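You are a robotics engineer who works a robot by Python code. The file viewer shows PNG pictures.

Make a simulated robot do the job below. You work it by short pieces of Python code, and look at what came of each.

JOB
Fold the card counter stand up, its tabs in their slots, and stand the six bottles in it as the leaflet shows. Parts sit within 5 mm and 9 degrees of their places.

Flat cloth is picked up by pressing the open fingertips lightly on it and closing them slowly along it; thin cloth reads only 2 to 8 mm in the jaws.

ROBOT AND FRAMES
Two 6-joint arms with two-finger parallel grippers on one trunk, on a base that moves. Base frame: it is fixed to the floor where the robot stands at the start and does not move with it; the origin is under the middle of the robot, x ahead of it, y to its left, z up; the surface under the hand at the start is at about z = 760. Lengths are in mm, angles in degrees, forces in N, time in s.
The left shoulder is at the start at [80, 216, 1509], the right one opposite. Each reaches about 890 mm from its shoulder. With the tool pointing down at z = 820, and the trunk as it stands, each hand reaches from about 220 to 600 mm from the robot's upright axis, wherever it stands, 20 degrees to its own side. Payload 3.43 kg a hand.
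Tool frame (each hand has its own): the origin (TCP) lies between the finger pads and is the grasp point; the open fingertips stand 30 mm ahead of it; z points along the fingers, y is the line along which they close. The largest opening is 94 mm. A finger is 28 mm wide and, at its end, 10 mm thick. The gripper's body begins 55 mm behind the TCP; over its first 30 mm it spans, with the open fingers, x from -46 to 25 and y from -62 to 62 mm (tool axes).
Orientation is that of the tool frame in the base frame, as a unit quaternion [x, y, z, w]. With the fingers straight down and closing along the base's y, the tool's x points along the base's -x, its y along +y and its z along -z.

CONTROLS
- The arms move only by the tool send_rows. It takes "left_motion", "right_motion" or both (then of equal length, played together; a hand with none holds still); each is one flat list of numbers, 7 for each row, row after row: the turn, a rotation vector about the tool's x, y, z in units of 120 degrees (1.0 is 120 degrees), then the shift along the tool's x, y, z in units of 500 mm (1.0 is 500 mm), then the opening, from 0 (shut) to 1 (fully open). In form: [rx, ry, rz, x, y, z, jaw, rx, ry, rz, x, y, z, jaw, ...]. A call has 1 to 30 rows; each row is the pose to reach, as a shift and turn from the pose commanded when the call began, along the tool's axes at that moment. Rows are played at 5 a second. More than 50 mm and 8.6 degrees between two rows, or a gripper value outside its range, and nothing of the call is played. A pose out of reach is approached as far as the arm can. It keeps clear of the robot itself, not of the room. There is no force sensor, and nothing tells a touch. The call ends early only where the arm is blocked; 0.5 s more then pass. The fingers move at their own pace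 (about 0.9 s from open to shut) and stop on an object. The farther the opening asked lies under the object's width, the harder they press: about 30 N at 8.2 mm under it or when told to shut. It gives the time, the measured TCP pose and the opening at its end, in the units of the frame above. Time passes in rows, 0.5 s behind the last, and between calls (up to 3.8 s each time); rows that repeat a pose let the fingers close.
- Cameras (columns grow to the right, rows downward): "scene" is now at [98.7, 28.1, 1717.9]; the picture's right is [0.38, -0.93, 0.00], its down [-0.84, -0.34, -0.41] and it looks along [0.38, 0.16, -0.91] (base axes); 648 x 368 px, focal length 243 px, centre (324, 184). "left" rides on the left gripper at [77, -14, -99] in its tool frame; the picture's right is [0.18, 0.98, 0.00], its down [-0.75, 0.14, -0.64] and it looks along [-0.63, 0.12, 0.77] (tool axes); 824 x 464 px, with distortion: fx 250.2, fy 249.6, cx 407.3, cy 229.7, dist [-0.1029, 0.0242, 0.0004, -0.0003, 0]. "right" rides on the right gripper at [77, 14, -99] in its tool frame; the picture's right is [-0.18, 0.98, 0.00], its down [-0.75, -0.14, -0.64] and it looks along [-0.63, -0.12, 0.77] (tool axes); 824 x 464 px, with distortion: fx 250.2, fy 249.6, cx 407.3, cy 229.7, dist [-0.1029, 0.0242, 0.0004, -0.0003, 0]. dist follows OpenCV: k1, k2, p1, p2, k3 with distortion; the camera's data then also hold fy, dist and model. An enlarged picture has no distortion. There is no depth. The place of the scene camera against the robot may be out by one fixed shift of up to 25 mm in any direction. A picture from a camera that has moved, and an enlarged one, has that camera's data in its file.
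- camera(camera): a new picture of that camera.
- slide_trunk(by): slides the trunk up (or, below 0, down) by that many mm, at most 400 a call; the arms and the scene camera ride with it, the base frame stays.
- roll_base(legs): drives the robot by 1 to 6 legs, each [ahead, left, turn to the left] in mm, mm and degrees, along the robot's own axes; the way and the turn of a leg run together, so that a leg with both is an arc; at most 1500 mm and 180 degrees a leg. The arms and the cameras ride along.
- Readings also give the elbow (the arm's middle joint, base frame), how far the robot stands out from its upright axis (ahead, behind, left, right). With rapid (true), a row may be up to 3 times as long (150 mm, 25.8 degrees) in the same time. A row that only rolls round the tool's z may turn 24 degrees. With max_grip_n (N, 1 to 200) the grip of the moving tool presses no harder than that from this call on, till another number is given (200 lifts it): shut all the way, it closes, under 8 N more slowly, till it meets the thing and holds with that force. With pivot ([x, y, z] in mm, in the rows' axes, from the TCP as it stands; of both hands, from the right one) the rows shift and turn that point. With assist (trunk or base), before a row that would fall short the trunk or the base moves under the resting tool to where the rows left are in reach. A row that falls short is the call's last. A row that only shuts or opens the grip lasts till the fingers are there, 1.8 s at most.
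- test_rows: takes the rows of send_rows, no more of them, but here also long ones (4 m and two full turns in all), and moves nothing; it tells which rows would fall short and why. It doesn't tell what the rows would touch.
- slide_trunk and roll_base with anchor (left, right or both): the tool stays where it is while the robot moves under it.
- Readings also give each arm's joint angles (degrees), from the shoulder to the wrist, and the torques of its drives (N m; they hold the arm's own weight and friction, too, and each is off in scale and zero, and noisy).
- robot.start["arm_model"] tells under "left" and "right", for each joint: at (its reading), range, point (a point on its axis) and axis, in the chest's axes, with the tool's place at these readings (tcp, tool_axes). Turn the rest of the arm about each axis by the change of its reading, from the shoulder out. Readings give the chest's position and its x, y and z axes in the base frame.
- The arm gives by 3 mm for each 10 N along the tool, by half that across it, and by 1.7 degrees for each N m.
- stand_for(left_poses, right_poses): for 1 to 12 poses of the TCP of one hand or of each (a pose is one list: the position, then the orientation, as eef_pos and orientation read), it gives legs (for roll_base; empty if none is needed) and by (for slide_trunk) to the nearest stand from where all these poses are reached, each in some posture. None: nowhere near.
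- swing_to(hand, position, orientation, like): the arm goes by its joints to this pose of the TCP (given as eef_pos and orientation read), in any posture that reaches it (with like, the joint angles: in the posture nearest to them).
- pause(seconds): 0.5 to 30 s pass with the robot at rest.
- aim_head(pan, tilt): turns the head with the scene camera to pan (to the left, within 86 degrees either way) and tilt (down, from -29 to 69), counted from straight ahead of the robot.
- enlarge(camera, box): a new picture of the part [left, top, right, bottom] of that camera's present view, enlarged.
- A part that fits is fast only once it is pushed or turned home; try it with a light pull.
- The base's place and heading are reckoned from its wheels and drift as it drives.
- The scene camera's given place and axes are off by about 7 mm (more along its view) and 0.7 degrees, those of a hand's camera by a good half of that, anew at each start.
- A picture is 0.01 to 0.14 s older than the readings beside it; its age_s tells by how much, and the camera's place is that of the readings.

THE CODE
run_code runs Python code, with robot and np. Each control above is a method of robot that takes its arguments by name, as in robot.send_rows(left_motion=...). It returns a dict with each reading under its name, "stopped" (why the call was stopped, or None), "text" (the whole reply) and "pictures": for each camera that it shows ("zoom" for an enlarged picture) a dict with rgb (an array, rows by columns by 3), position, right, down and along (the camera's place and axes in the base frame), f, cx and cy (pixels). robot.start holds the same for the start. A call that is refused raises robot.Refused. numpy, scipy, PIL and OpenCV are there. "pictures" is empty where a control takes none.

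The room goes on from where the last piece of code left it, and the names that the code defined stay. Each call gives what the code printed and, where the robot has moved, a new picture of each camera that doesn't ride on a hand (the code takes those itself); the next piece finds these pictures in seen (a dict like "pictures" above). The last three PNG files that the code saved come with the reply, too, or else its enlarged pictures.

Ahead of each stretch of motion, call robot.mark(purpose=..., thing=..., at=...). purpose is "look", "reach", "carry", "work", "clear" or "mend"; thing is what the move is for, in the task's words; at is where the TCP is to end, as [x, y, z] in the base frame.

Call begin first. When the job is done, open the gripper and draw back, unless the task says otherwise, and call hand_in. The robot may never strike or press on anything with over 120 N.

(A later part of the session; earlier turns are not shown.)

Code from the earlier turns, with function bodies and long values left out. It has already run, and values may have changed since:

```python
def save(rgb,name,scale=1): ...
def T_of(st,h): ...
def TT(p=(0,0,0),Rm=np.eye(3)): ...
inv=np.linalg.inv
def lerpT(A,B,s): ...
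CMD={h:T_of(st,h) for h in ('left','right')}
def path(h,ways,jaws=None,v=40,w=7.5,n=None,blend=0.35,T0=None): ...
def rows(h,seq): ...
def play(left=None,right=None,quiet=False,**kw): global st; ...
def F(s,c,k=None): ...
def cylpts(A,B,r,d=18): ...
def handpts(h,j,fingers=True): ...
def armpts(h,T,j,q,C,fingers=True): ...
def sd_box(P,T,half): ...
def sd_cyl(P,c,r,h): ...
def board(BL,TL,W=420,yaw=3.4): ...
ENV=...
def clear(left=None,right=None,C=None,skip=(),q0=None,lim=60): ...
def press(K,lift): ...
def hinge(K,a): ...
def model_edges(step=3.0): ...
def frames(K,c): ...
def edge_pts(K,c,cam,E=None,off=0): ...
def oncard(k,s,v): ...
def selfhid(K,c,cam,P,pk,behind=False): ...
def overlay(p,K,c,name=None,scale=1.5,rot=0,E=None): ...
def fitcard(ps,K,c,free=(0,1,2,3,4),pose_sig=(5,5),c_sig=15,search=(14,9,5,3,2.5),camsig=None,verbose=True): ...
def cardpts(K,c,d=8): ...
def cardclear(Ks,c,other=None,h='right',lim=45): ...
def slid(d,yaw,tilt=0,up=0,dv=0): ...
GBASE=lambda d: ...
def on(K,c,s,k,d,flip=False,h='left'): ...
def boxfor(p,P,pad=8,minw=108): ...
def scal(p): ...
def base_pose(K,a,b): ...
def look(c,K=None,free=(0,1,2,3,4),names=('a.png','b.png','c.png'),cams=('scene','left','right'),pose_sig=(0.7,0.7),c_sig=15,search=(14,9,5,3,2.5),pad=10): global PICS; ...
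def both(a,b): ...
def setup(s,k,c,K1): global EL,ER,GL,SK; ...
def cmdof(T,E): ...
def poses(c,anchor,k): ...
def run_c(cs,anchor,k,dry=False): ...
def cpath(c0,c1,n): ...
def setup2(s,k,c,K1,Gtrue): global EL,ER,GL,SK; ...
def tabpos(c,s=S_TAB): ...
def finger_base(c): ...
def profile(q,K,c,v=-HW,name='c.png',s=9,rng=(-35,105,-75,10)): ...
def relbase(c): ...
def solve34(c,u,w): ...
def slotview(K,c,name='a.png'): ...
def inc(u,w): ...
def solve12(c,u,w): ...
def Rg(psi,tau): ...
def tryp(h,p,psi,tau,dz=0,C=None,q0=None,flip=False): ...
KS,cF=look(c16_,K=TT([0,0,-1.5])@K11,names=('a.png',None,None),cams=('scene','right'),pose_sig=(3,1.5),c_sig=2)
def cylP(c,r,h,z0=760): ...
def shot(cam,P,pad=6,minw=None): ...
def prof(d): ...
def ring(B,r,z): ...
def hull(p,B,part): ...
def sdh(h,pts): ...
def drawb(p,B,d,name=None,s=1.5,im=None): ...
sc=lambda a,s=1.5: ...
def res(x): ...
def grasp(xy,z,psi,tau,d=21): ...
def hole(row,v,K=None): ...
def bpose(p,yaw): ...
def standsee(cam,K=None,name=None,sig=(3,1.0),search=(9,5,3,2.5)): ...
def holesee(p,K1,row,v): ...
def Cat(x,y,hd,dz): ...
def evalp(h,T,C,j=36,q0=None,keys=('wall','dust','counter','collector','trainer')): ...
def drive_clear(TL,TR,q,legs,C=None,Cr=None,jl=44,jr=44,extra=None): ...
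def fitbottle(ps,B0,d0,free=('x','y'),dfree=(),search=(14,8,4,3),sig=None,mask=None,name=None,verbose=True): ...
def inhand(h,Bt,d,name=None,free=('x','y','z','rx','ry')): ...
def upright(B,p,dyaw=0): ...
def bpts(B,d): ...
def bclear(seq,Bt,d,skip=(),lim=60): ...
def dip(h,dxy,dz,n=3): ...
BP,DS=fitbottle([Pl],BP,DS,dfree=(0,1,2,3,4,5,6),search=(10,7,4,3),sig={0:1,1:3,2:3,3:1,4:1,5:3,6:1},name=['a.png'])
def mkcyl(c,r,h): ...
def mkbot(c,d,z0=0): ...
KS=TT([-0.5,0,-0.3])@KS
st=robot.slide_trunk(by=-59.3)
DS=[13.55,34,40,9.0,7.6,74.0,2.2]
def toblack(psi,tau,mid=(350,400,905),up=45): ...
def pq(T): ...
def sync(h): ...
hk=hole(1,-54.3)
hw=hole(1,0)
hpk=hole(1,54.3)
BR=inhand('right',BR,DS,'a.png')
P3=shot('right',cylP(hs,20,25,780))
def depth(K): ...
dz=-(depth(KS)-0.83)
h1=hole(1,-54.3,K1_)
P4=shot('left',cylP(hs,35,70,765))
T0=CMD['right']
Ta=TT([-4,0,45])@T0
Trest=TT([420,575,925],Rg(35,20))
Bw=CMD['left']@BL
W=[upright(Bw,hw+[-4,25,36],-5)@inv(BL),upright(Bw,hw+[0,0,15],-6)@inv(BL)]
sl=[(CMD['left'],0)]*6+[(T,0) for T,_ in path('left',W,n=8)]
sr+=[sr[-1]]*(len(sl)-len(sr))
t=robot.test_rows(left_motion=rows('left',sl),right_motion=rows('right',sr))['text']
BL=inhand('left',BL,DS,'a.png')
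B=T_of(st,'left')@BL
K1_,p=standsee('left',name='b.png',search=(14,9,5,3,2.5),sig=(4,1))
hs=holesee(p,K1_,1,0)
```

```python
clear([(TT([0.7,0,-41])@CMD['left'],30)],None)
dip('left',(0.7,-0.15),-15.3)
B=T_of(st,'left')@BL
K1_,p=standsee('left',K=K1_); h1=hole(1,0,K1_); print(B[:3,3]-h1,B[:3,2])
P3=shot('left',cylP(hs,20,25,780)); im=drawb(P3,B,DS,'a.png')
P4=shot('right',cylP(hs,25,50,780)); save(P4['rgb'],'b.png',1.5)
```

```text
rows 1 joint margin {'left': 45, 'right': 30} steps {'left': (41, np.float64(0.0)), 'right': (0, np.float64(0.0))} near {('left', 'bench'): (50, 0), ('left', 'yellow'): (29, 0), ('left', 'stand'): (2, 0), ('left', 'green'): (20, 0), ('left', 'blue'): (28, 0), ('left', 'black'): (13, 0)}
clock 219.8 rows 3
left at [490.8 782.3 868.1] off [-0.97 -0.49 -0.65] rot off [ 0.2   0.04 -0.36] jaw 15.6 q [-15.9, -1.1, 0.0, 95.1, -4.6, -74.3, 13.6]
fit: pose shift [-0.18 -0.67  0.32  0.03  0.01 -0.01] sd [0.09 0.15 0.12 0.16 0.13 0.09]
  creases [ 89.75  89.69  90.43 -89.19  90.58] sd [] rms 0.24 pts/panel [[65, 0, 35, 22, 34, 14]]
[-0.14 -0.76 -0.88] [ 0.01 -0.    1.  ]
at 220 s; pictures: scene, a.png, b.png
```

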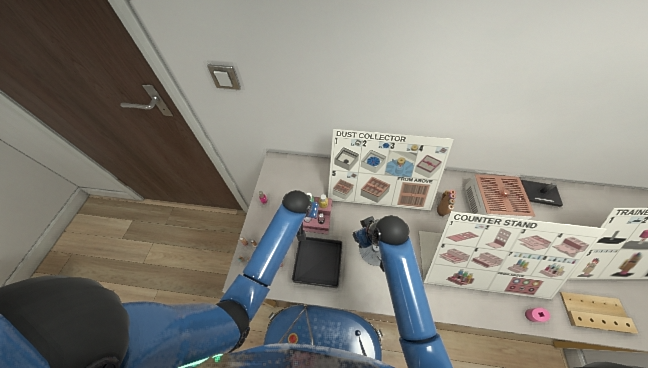

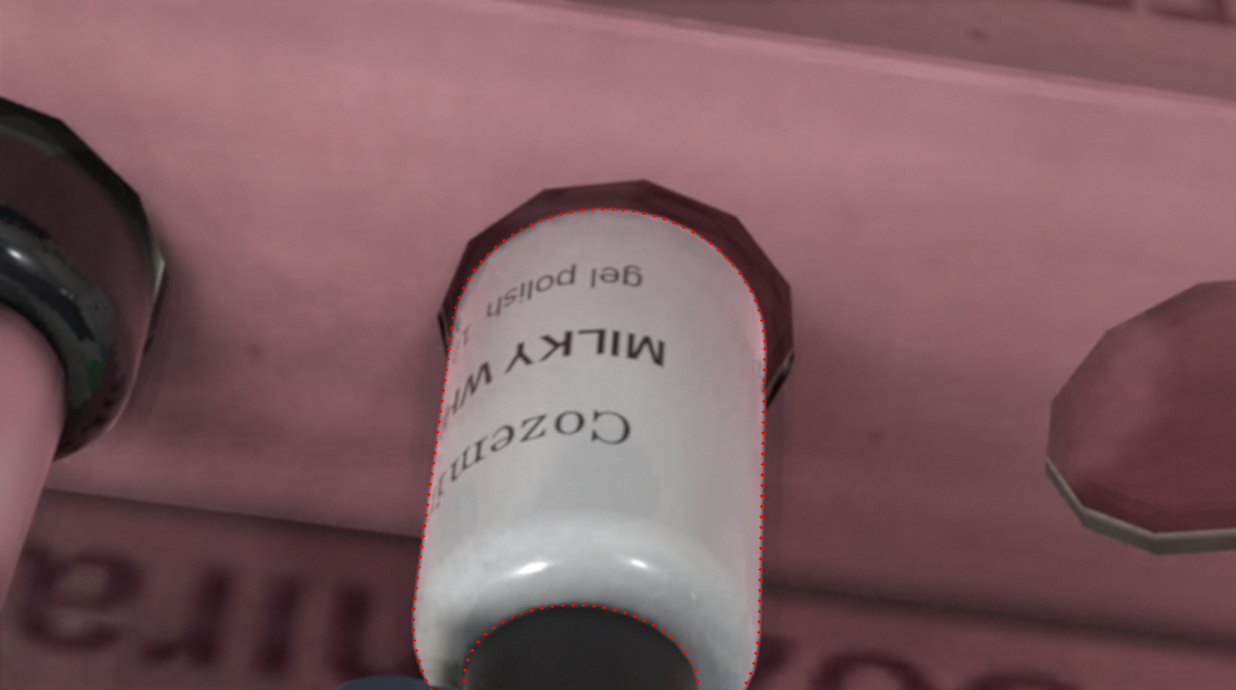

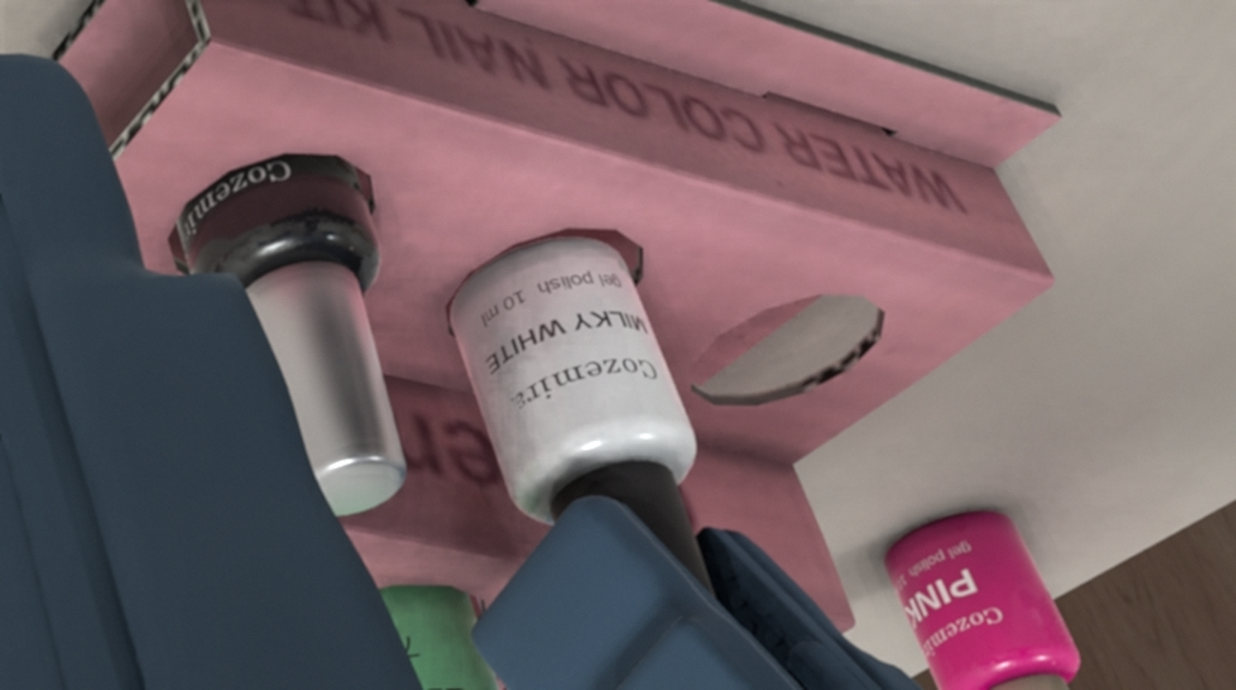

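```python
T0=CMD['left']; dz=-25.2
sl=[(TT([-0.4*min(1,s*5),min(1,s*12)*0.8,dz*s])@T0,0) for s in (0.04,0.2,0.5,0.8,0.95,1.0)]
robot.mark(purpose='carry',thing='white bottle',at=list(map(float,sl[-1][0][:3,3])))
play(left=sl)
B=T_of(st,'left')@BL
K1_,p=standsee('left',K=K1_,name='a.png'); h1=hole(1,0,K1_); print(B[:3,3],B[:3,3]-h1)
P4=shot('right',cylP(hs,35,70,765)); save(P4['rgb'],'b.png',1.5)
Pl=shot('left',cylP(BP[:2,3],18,80)); BP,_=fitbottle([Pl],BP,DS,name=['c.png'],search=(20,14,8,4,3))
```

```text
clock 221.2 rows 6
left at [491.2 784.  844.1] off [-0.17  0.41  0.55] rot off [ 0.2   0.04 -0.36] jaw 15.6 q [-15.6, -0.8, 0.0, 90.4, -4.6, -69.9, 13.7]
fit: pose shift [-0.27 -0.18 -0.71 -0.04 -0.13 -0.01] sd [0.07 0.12 0.09 0.12 0.11 0.08]
  creases [ 89.75  89.69  90.43 -89.19  90.58] sd [] rms 0.24 pts/panel [[66, 0, 35, 22, 34, 14]]
[495.08 784.25 763.73] [ -0.1    1.08 -25.46]
bottle [553.43 984.13 760.  ] axis [0.0, 0.0, 1.0] shift [1.44 2.15] sd [0.08 0.1 ] rms 0.45 n 96 d
at 221 s; pictures: scene, a.png, b.png, c.png
```

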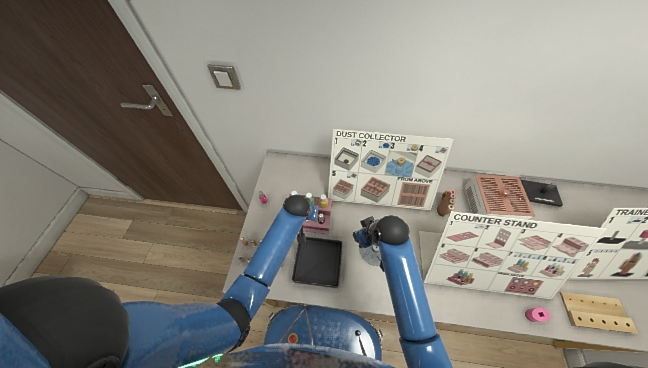

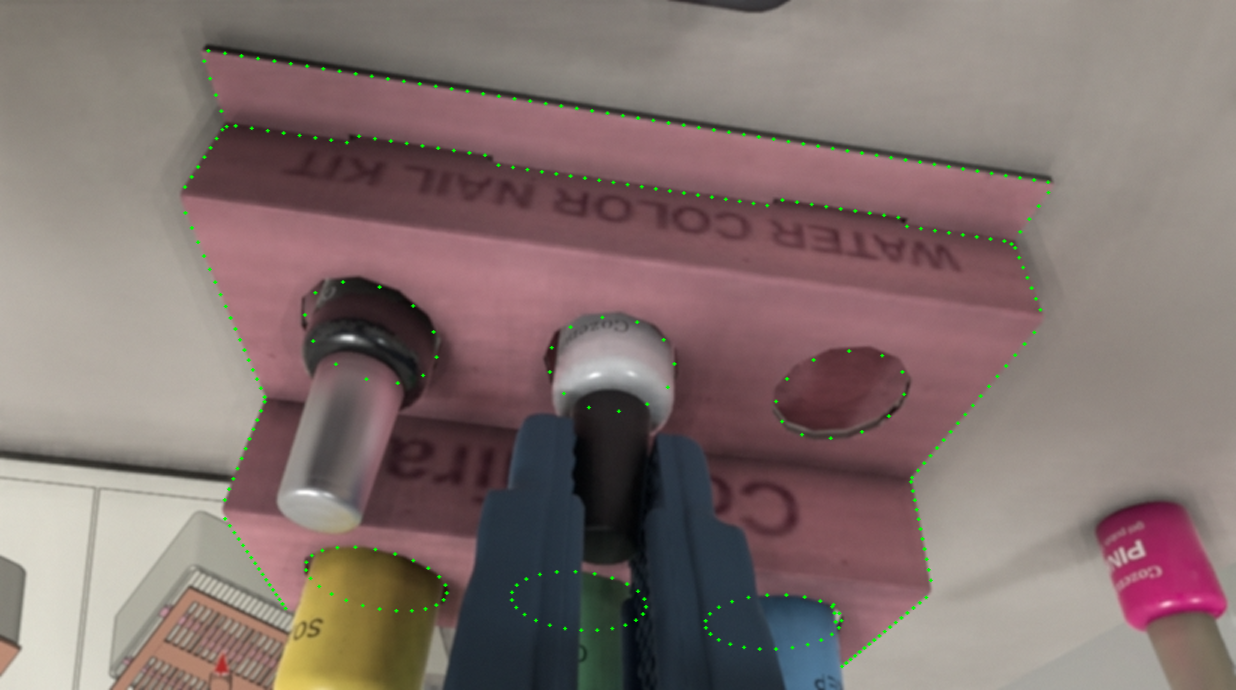

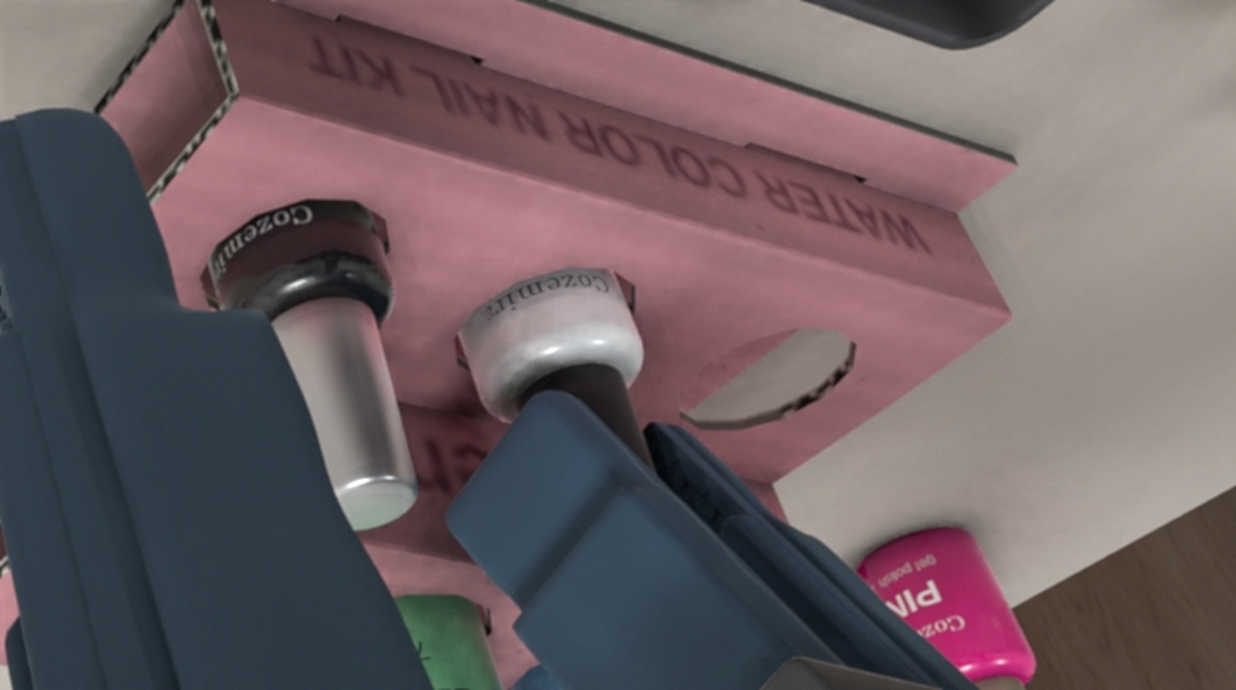

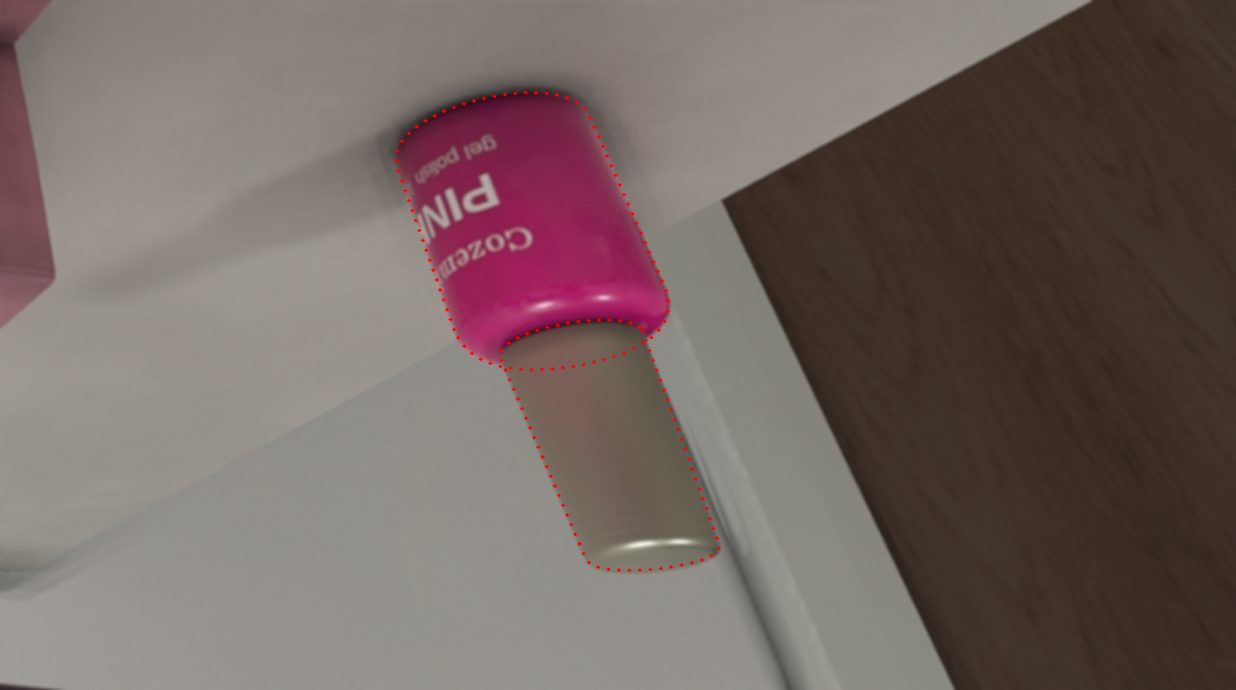

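```python
ENV['white']=mkbot(hw,DS,2.9); BP=TT([553,983,760]); ENV['pink']=mkbot(BP[:3,3],DS)
T0=CMD['left']; Tr=TT([0,-0.5,-0.5])@T0
Tp=grasp(BP[:2,3],822.5,12,18); Tpp=Tp@TT([0,0,-40]); Ta=Tr@TT([0,0,-46]); Tm=lerpT(Ta,Tpp,0.55); Tm[:3,3]=[480,905,900]
sl=[(Tr,24),(Tr,29)]+[(T,29 if i<3 else 36) for i,(T,_) in enumerate(path('left',[Ta,Tm,Tpp],T0=Tr,v=38))]
q=clear(sl,None)
t=robot.test_rows(left_motion=rows('left',sl))['text']; print(t[:300]); assert 'every row' in t
robot.mark(purpose='clear',thing='white bottle',at=list(map(float,Ta[:3,3])))
play(sl[:5],quiet=True)
robot.mark(purpose='reach',thing='pink bottle',at=list(map(float,Tp[:3,3])))
play(sl[5:])
Pl=shot('left',cylP(BP[:2,3],22,80)); BP,_=fitbottle([Pl],BP,DS,name=['a.png'],search=(20,14,8,4,3))
```

```text
rows 11 joint margin {'left': 34, 'right': 30} steps {'left': (36, np.float64(2.2)), 'right': (0, np.float64(0.0))} near {('left', 'bench'): (50, 1), ('left', 'yellow'): (30, 1), ('left', 'stand'): (3, 1), ('left', 'green'): (19, 0), ('left', 'blue'): (29, 5), ('left', 'black'): (14, 1), ('left', 'white'): (3, 0), ('left', 'pink'): (21, 10)}
every row is in reach
clock 225.1 rows 6
left at [535.4 978.5 880. ] off [ 0.84 -0.58 -0.51] rot off [-0.27  0.05 -0.77] jaw 35.7 q [12.2, 8.0, 0.0, 87.1, 1.3, -77.1, -3.5]
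bottle [552.28 981.54 760.  ] axis [0.0, 0.0, 1.0] shift [-0.72 -1.46] sd [0.06 0.03] rms 0.33 n 100 d
at 225 s; pictures: scene, a.png
```

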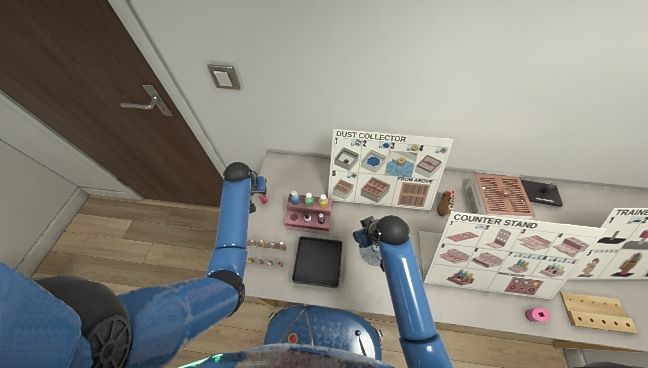

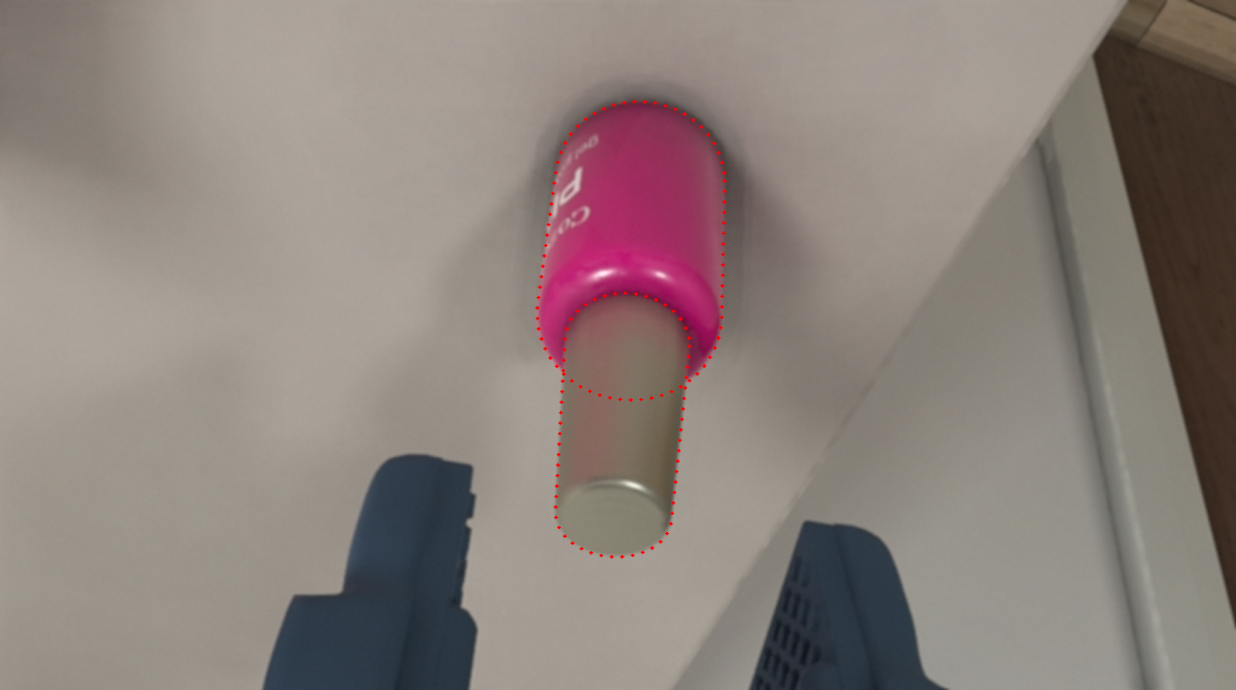

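```python
sync('left'); Tp=grasp(BP[:2,3],823,12,18)
play(left=path('left',[Tp],jaws=[31],n=5))
Pl=shot('left',cylP(BP[:2,3],22,80)); BP2,_=fitbottle([Pl],BP,DS,name=['a.png'],search=(8,4,3)); e=inv(T_of(st,'left'))@BP2@np.r_[0,0,62,1]; print(e)
assert abs(e[1])<2.5 and abs(e[0])<4 and 18<e[2]<25
Tl=CMD['left']@TT([0,e[1]*0.7,0])
play(left=[(Tl,25),(Tl,0)],max_grip_n=25)
BL=inv(T_of(st,'left'))@BP2; del ENV['pink']
sync('left'); Bp=CMD['left']@BL
W=[upright(Bp,Bp[:3,3]+[-4,-4,42])@inv(BL),upright(Bp,hpk+[-2,45,36],-7)@inv(BL),upright(Bp,hpk+[-0.7,0,15],-9)@inv(BL)]
sl=[(T,0) for T,_ in path('left',W,v=32)]
q=clear(sl,None); print(bclear(sl,BL,DS,skip=('bench',)))
print(robot.test_rows(left_motion=rows('left',sl))['text'][:200])
```

```text
clock 226.6 rows 5
left at [545.2 979.5 843.2] off [-0.73 -0.69  0.23] rot off [-0.22  0.06 -0.41] jaw 31.6 q [11.9, 10.1, 0.0, 77.5, 1.1, -69.7, -2.9]
bottle [552.98 981.5  760.  ] axis [0.0, 0.0, 1.0] shift [ 0.7  -0.04] sd [0.07 0.04] rms 0.36 n 100 d 
[-1.12  0.47 22.64  1.  ]
clock 227.9 rows 2
left at [544.8 979.3 842.9] off [-1.06 -1.22 -0.07] rot off [-0.09 -0.18 -0.28] jaw 15.6 q [11.9, 10.0, 0.0, 77.6, 1.1, -69.5, -2.9]
rows 9 joint margin {'left': 32, 'right': 31} steps {'left': (28, np.float64(1.8)), 'right': (0, np.float64(0.0))} near {('left', 'bench'): (57, 0), ('left', 'stand'): (40, 8), ('left', 'blue'): (24, 8), ('left', 'green'): (42, 8), ('left', 'white'): (39, 8)}
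{'stand': (10, 6), 'blue': (25, 7), 'white': (28, 8), 'green': (47, 8)}
every row is in reach
at 228 s; pictures: scene, a.png
```

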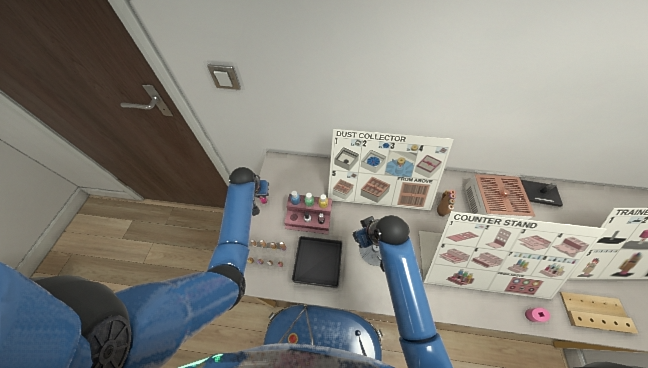

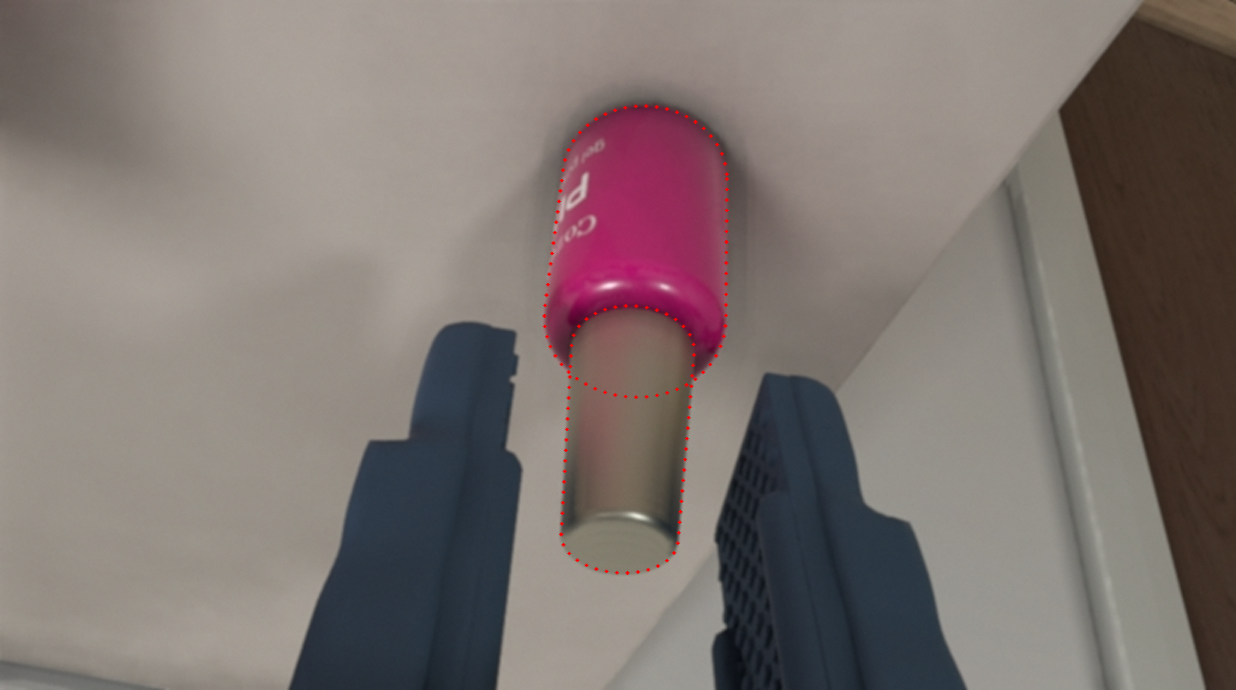

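```python
W=[upright(Bp,Bp[:3,3]+[-6,-4,42])@inv(BL),upright(Bp,hpk+[-8,50,36],-7)@inv(BL),upright(Bp,hpk+[-0.3,0,15],-9)@inv(BL)]
sl=[(T,0) for T,_ in path('left',W,v=32)]
robot.mark(purpose='carry',thing='pink bottle',at=list(map(float,sl[-1][0][:3,3])))
play(left=sl)
BL=inhand('left',BL,DS,'a.png'); B=T_of(st,'left')@BL
K1_,p=standsee('left',name='b.png',search=(9,5,3,2.5),sig=(4,1)); hs=holesee(p,K1_,1,54.3); print(hs,hole(1,54.3,K1_),B[:3,3]-hs,B[:3,3]-hole(1,54.3,K1_),B[:3,2])
```

```text
clock 230.2 rows 9
left at [481.3 838.3 887.6] off [-2.32  2.02  1.19] rot off [-0.17 -0.26 -0.38] jaw 15.6 q [-7.3, -3.0, 0.0, 101.0, -2.2, -79.7, 7.6]
bottle [489.07 838.9  804.91] axis [0.0069, -0.0065, 1.0] shift [-0.28 -0.66  0.17  0.54  0.66] sd [0.44 0.18 0.3  0.19 0.3 ] rms 0.34 n 68 d 
fit: pose shift [-0.13 -0.52 -0.7   0.09  0.09  0.29] sd [0.14 0.17 0.24 0.25 0.16 0.13]
  creases [ 89.75  89.69  90.43 -89.19  90.58] sd [] rms 0.23 pts/panel [[67, 0, 18, 13, 33, 13]]
[493.23 837.02 788.51] [492.72 836.94 789.21] [-4.16  1.88 16.4 ] [-3.65  1.96 15.7 ] [ 0.01 -0.01  1.  ]
at 230 s; pictures: scene, a.png, b.png
```

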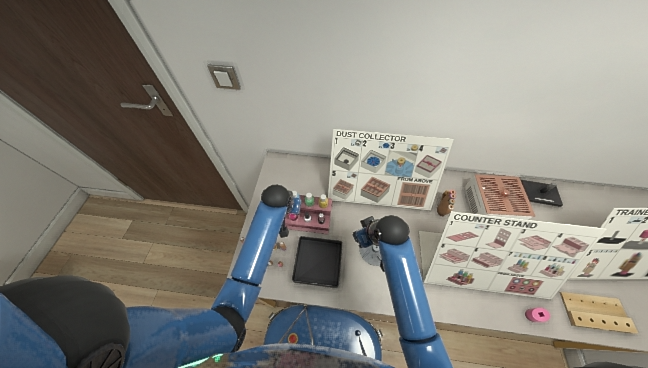

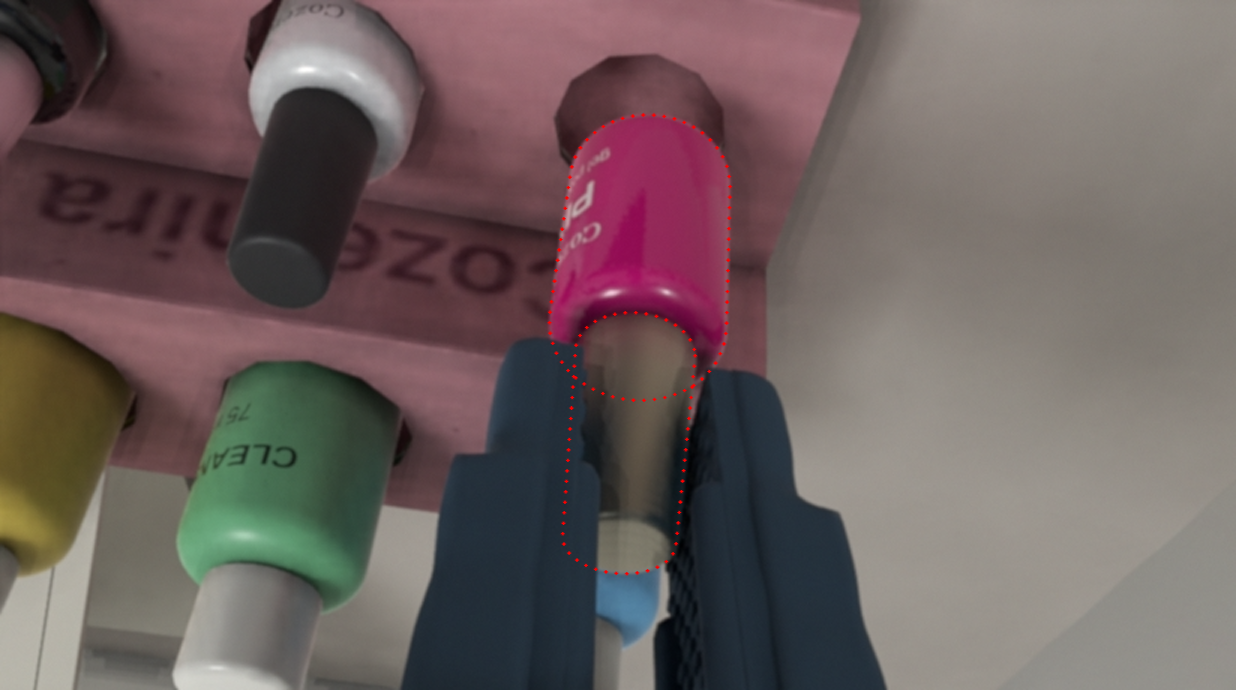

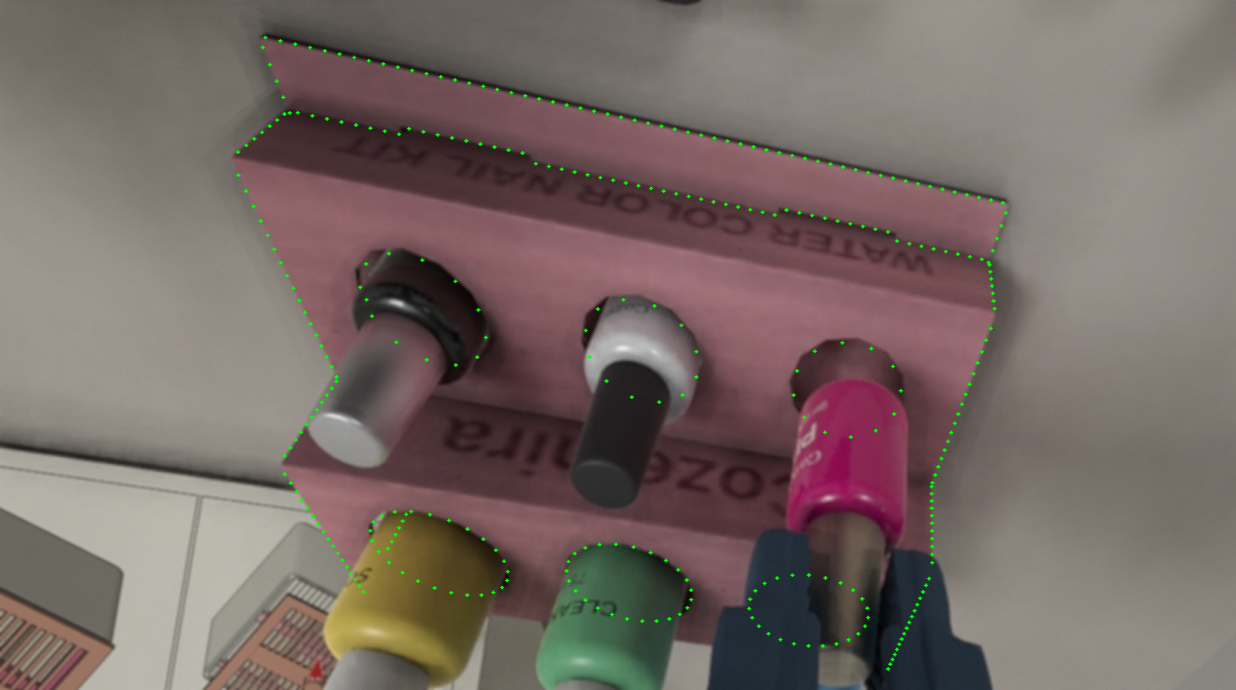

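```python
dip('left',(3.0,-1.6),-15.3)
B=T_of(st,'left')@BL
K1_,p=standsee('left',K=K1_); h1=hole(1,54.3,K1_); print(B[:3,3]-h1,B[:3,2])
P3=shot('left',cylP(hs,20,25,780)); im=drawb(P3,B,DS,'a.png')
P4=shot('right',cylP(hs,25,50,780)); save(P4['rgb'],'b.png',1.5)
```

```text
clock 231.1 rows 3
left at [484.6 837.8 871.6] off [-2.02  3.12  0.49] rot off [-0.17 -0.26 -0.38] jaw 15.6 q [-7.4, -2.4, 0.0, 97.5, -2.2, -76.9, 7.8]
fit: pose shift [ 0.57  0.83  0.1   0.14 -0.03  0.08] sd [0.15 0.21 0.26 0.28 0.16 0.14]
  creases [ 89.75  89.69  90.43 -89.19  90.58] sd [] rms 0.27 pts/panel [[68, 0, 18, 9, 33, 14]]
[ 0.18  0.66 -0.04] [ 0.01 -0.01  1.  ]
at 231 s; pictures: scene, a.png, b.png
```

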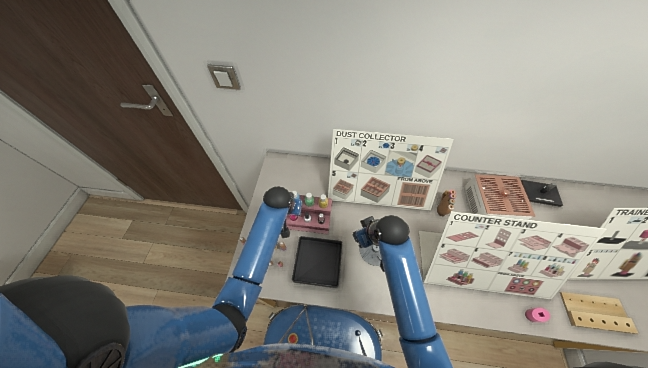

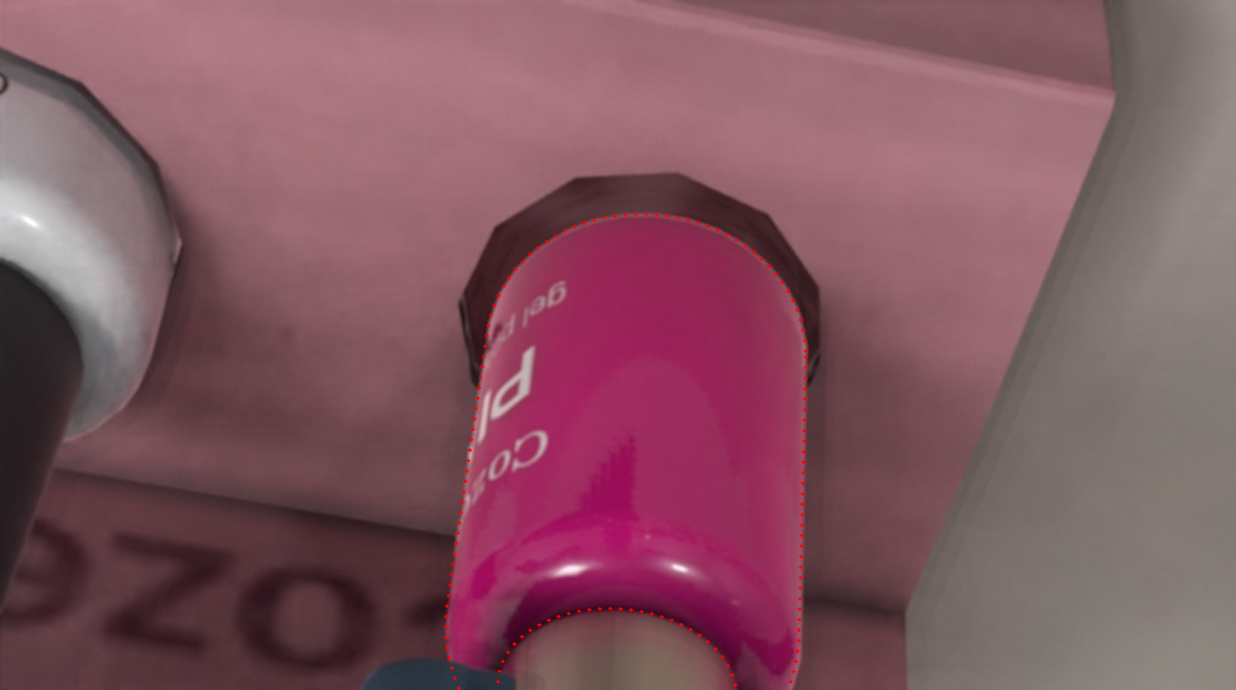

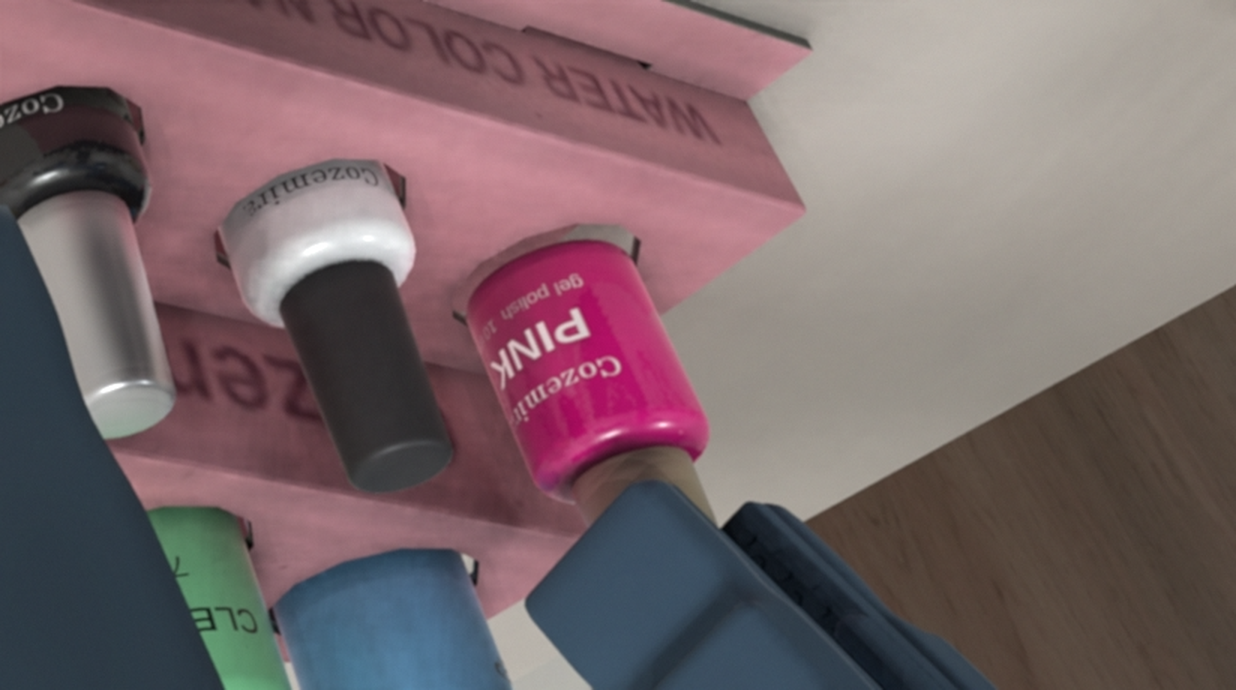

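```python
T0=CMD['left']; dz=-26.2
sl=[(TT([-0.6*min(1,s*12),-0.3*min(1,s*12),dz*s])@T0,0) for s in (0.04,0.2,0.5,0.8,0.95,1.0)]
robot.mark(purpose='carry',thing='pink bottle',at=list(map(float,sl[-1][0][:3,3])))
play(left=sl)
B=T_of(st,'left')@BL
K1_,p=standsee('left',K=K1_,name='a.png'); h1=hole(1,54.3,K1_); print(B[:3,3],B[:3,3]-h1)
```

```text
clock 232.6 rows 6
left at [486.6 836.4 845.4] off [0.58 2.02 0.49] rot off [-0.17 -0.26 -0.38] jaw 15.5 q [-7.6, -1.9, 0.0, 92.5, -2.3, -72.3, 8.1]
fit: pose shift [-0.75 -0.63  1.25 -0.08  0.   -0.06] sd [0.15 0.22 0.26 0.26 0.14 0.15]
  creases [ 89.75  89.69  90.43 -89.19  90.58] sd [] rms 0.26 pts/panel [[68, 0, 18, 1, 32, 14]]
[494.37 837.   762.71] [  1.46  -0.13 -25.07]
at 233 s; pictures: scene, a.png
```

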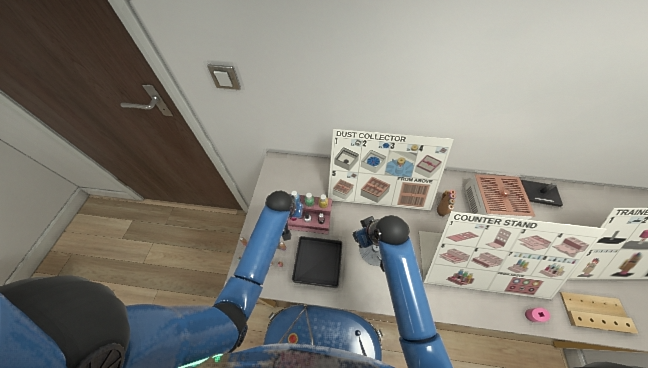

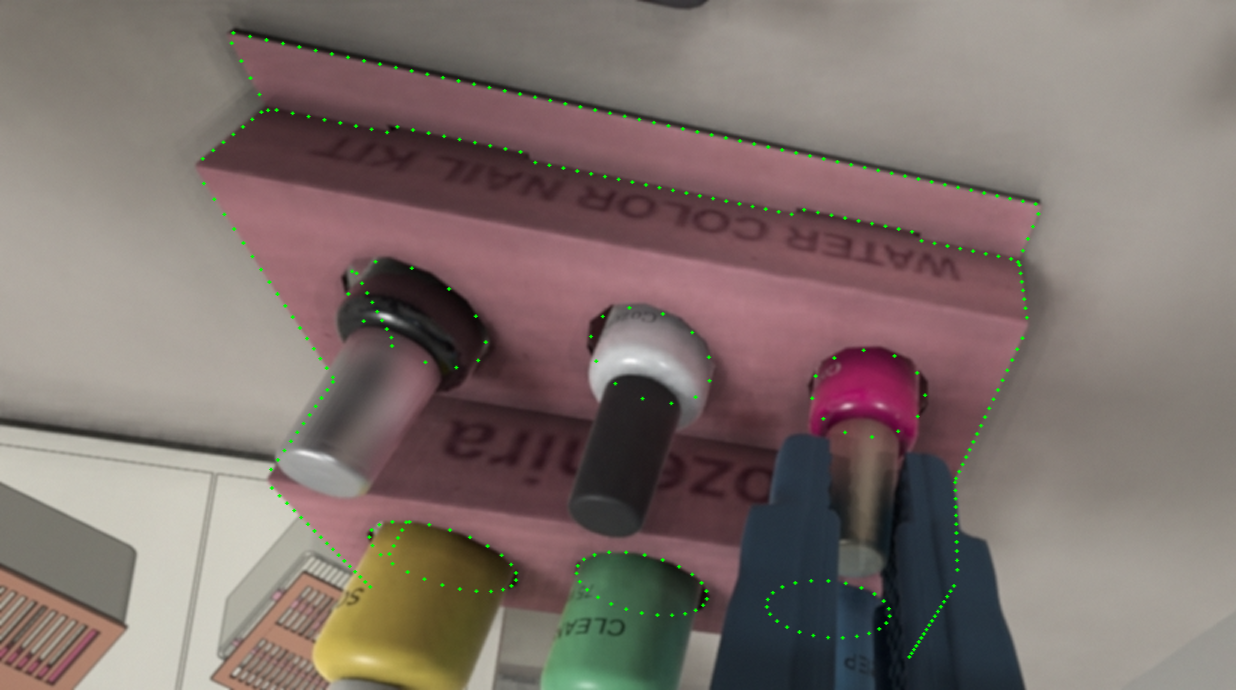

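```python
ENV['pink']=mkbot(hpk,DS,2.9)
T0=CMD['left']; Tr=TT([-0.8,0,-0.8])@T0; Ta=Tr@TT([0,0,-48]); Tend=TT([415,950,945],Rg(-12,22))
sl=[(Tr,24),(Tr,29)]+[(T,[29,29,29,40,58,76,94][min(i,6)]) for i,(T,_) in enumerate(path('left',[Ta,Tend],T0=Tr,n=8))]
sr=[(CMD['right'],j) for j in (36,36,36,36,36,50,65,80,94,94)]
q=clear(sl,sr)
t=robot.test_rows(left_motion=rows('left',sl),right_motion=rows('right',sr))['text']; print(t[:300]); assert 'every row' in t
robot.mark(purpose='clear',thing='pink bottle and the finished stand',at=list(map(float,Tend[:3,3])))
play(sl,sr)
PA_=np.vstack([cardpts(KS,cF),cylP(hole(0,54.3),17,125),cylP(hole(0,-54.3),17,125)])
FIN=[shot(c,PA_,pad=8) for c in ('scene','left','right')]
for p,n in zip(FIN,'abc'): save(p['rgb'],n+'.png',2 if p['rgb'].shape[1]<700 else 1.5)
```

```text
rows 10 joint margin {'left': 27, 'right': 31} steps {'left': (30, np.float64(3.3)), 'right': (0, np.float64(0.0))} near {('left', 'bench'): (51, 0), ('left', 'stand'): (8, 1), ('left', 'green'): (31, 1), ('left', 'blue'): (23, 0), ('left', 'white'): (12, 1), ('left', 'pink'): (0, 0)}
every row is in reach
clock 235.2 rows 10
left at [418.7 953.2 947.5] off [3.7 3.2 2.5] rot off [-0.05 -0.28 -0.52] jaw 94.1 q [19.5, -10.7, 0.0, 118.5, 12.4, -89.3, -32.7]
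right at [418.2 575.4 928.2] off [-1.8  0.4  3.2] rot off [ 0.1  -0.16  0.25] jaw 93.6 q [-18.7, -11.4, 0.0, 116.0, 4.9, -85.2, -13.7]
at 235 s; pictures: scene, a.png, b.png, c.png
```

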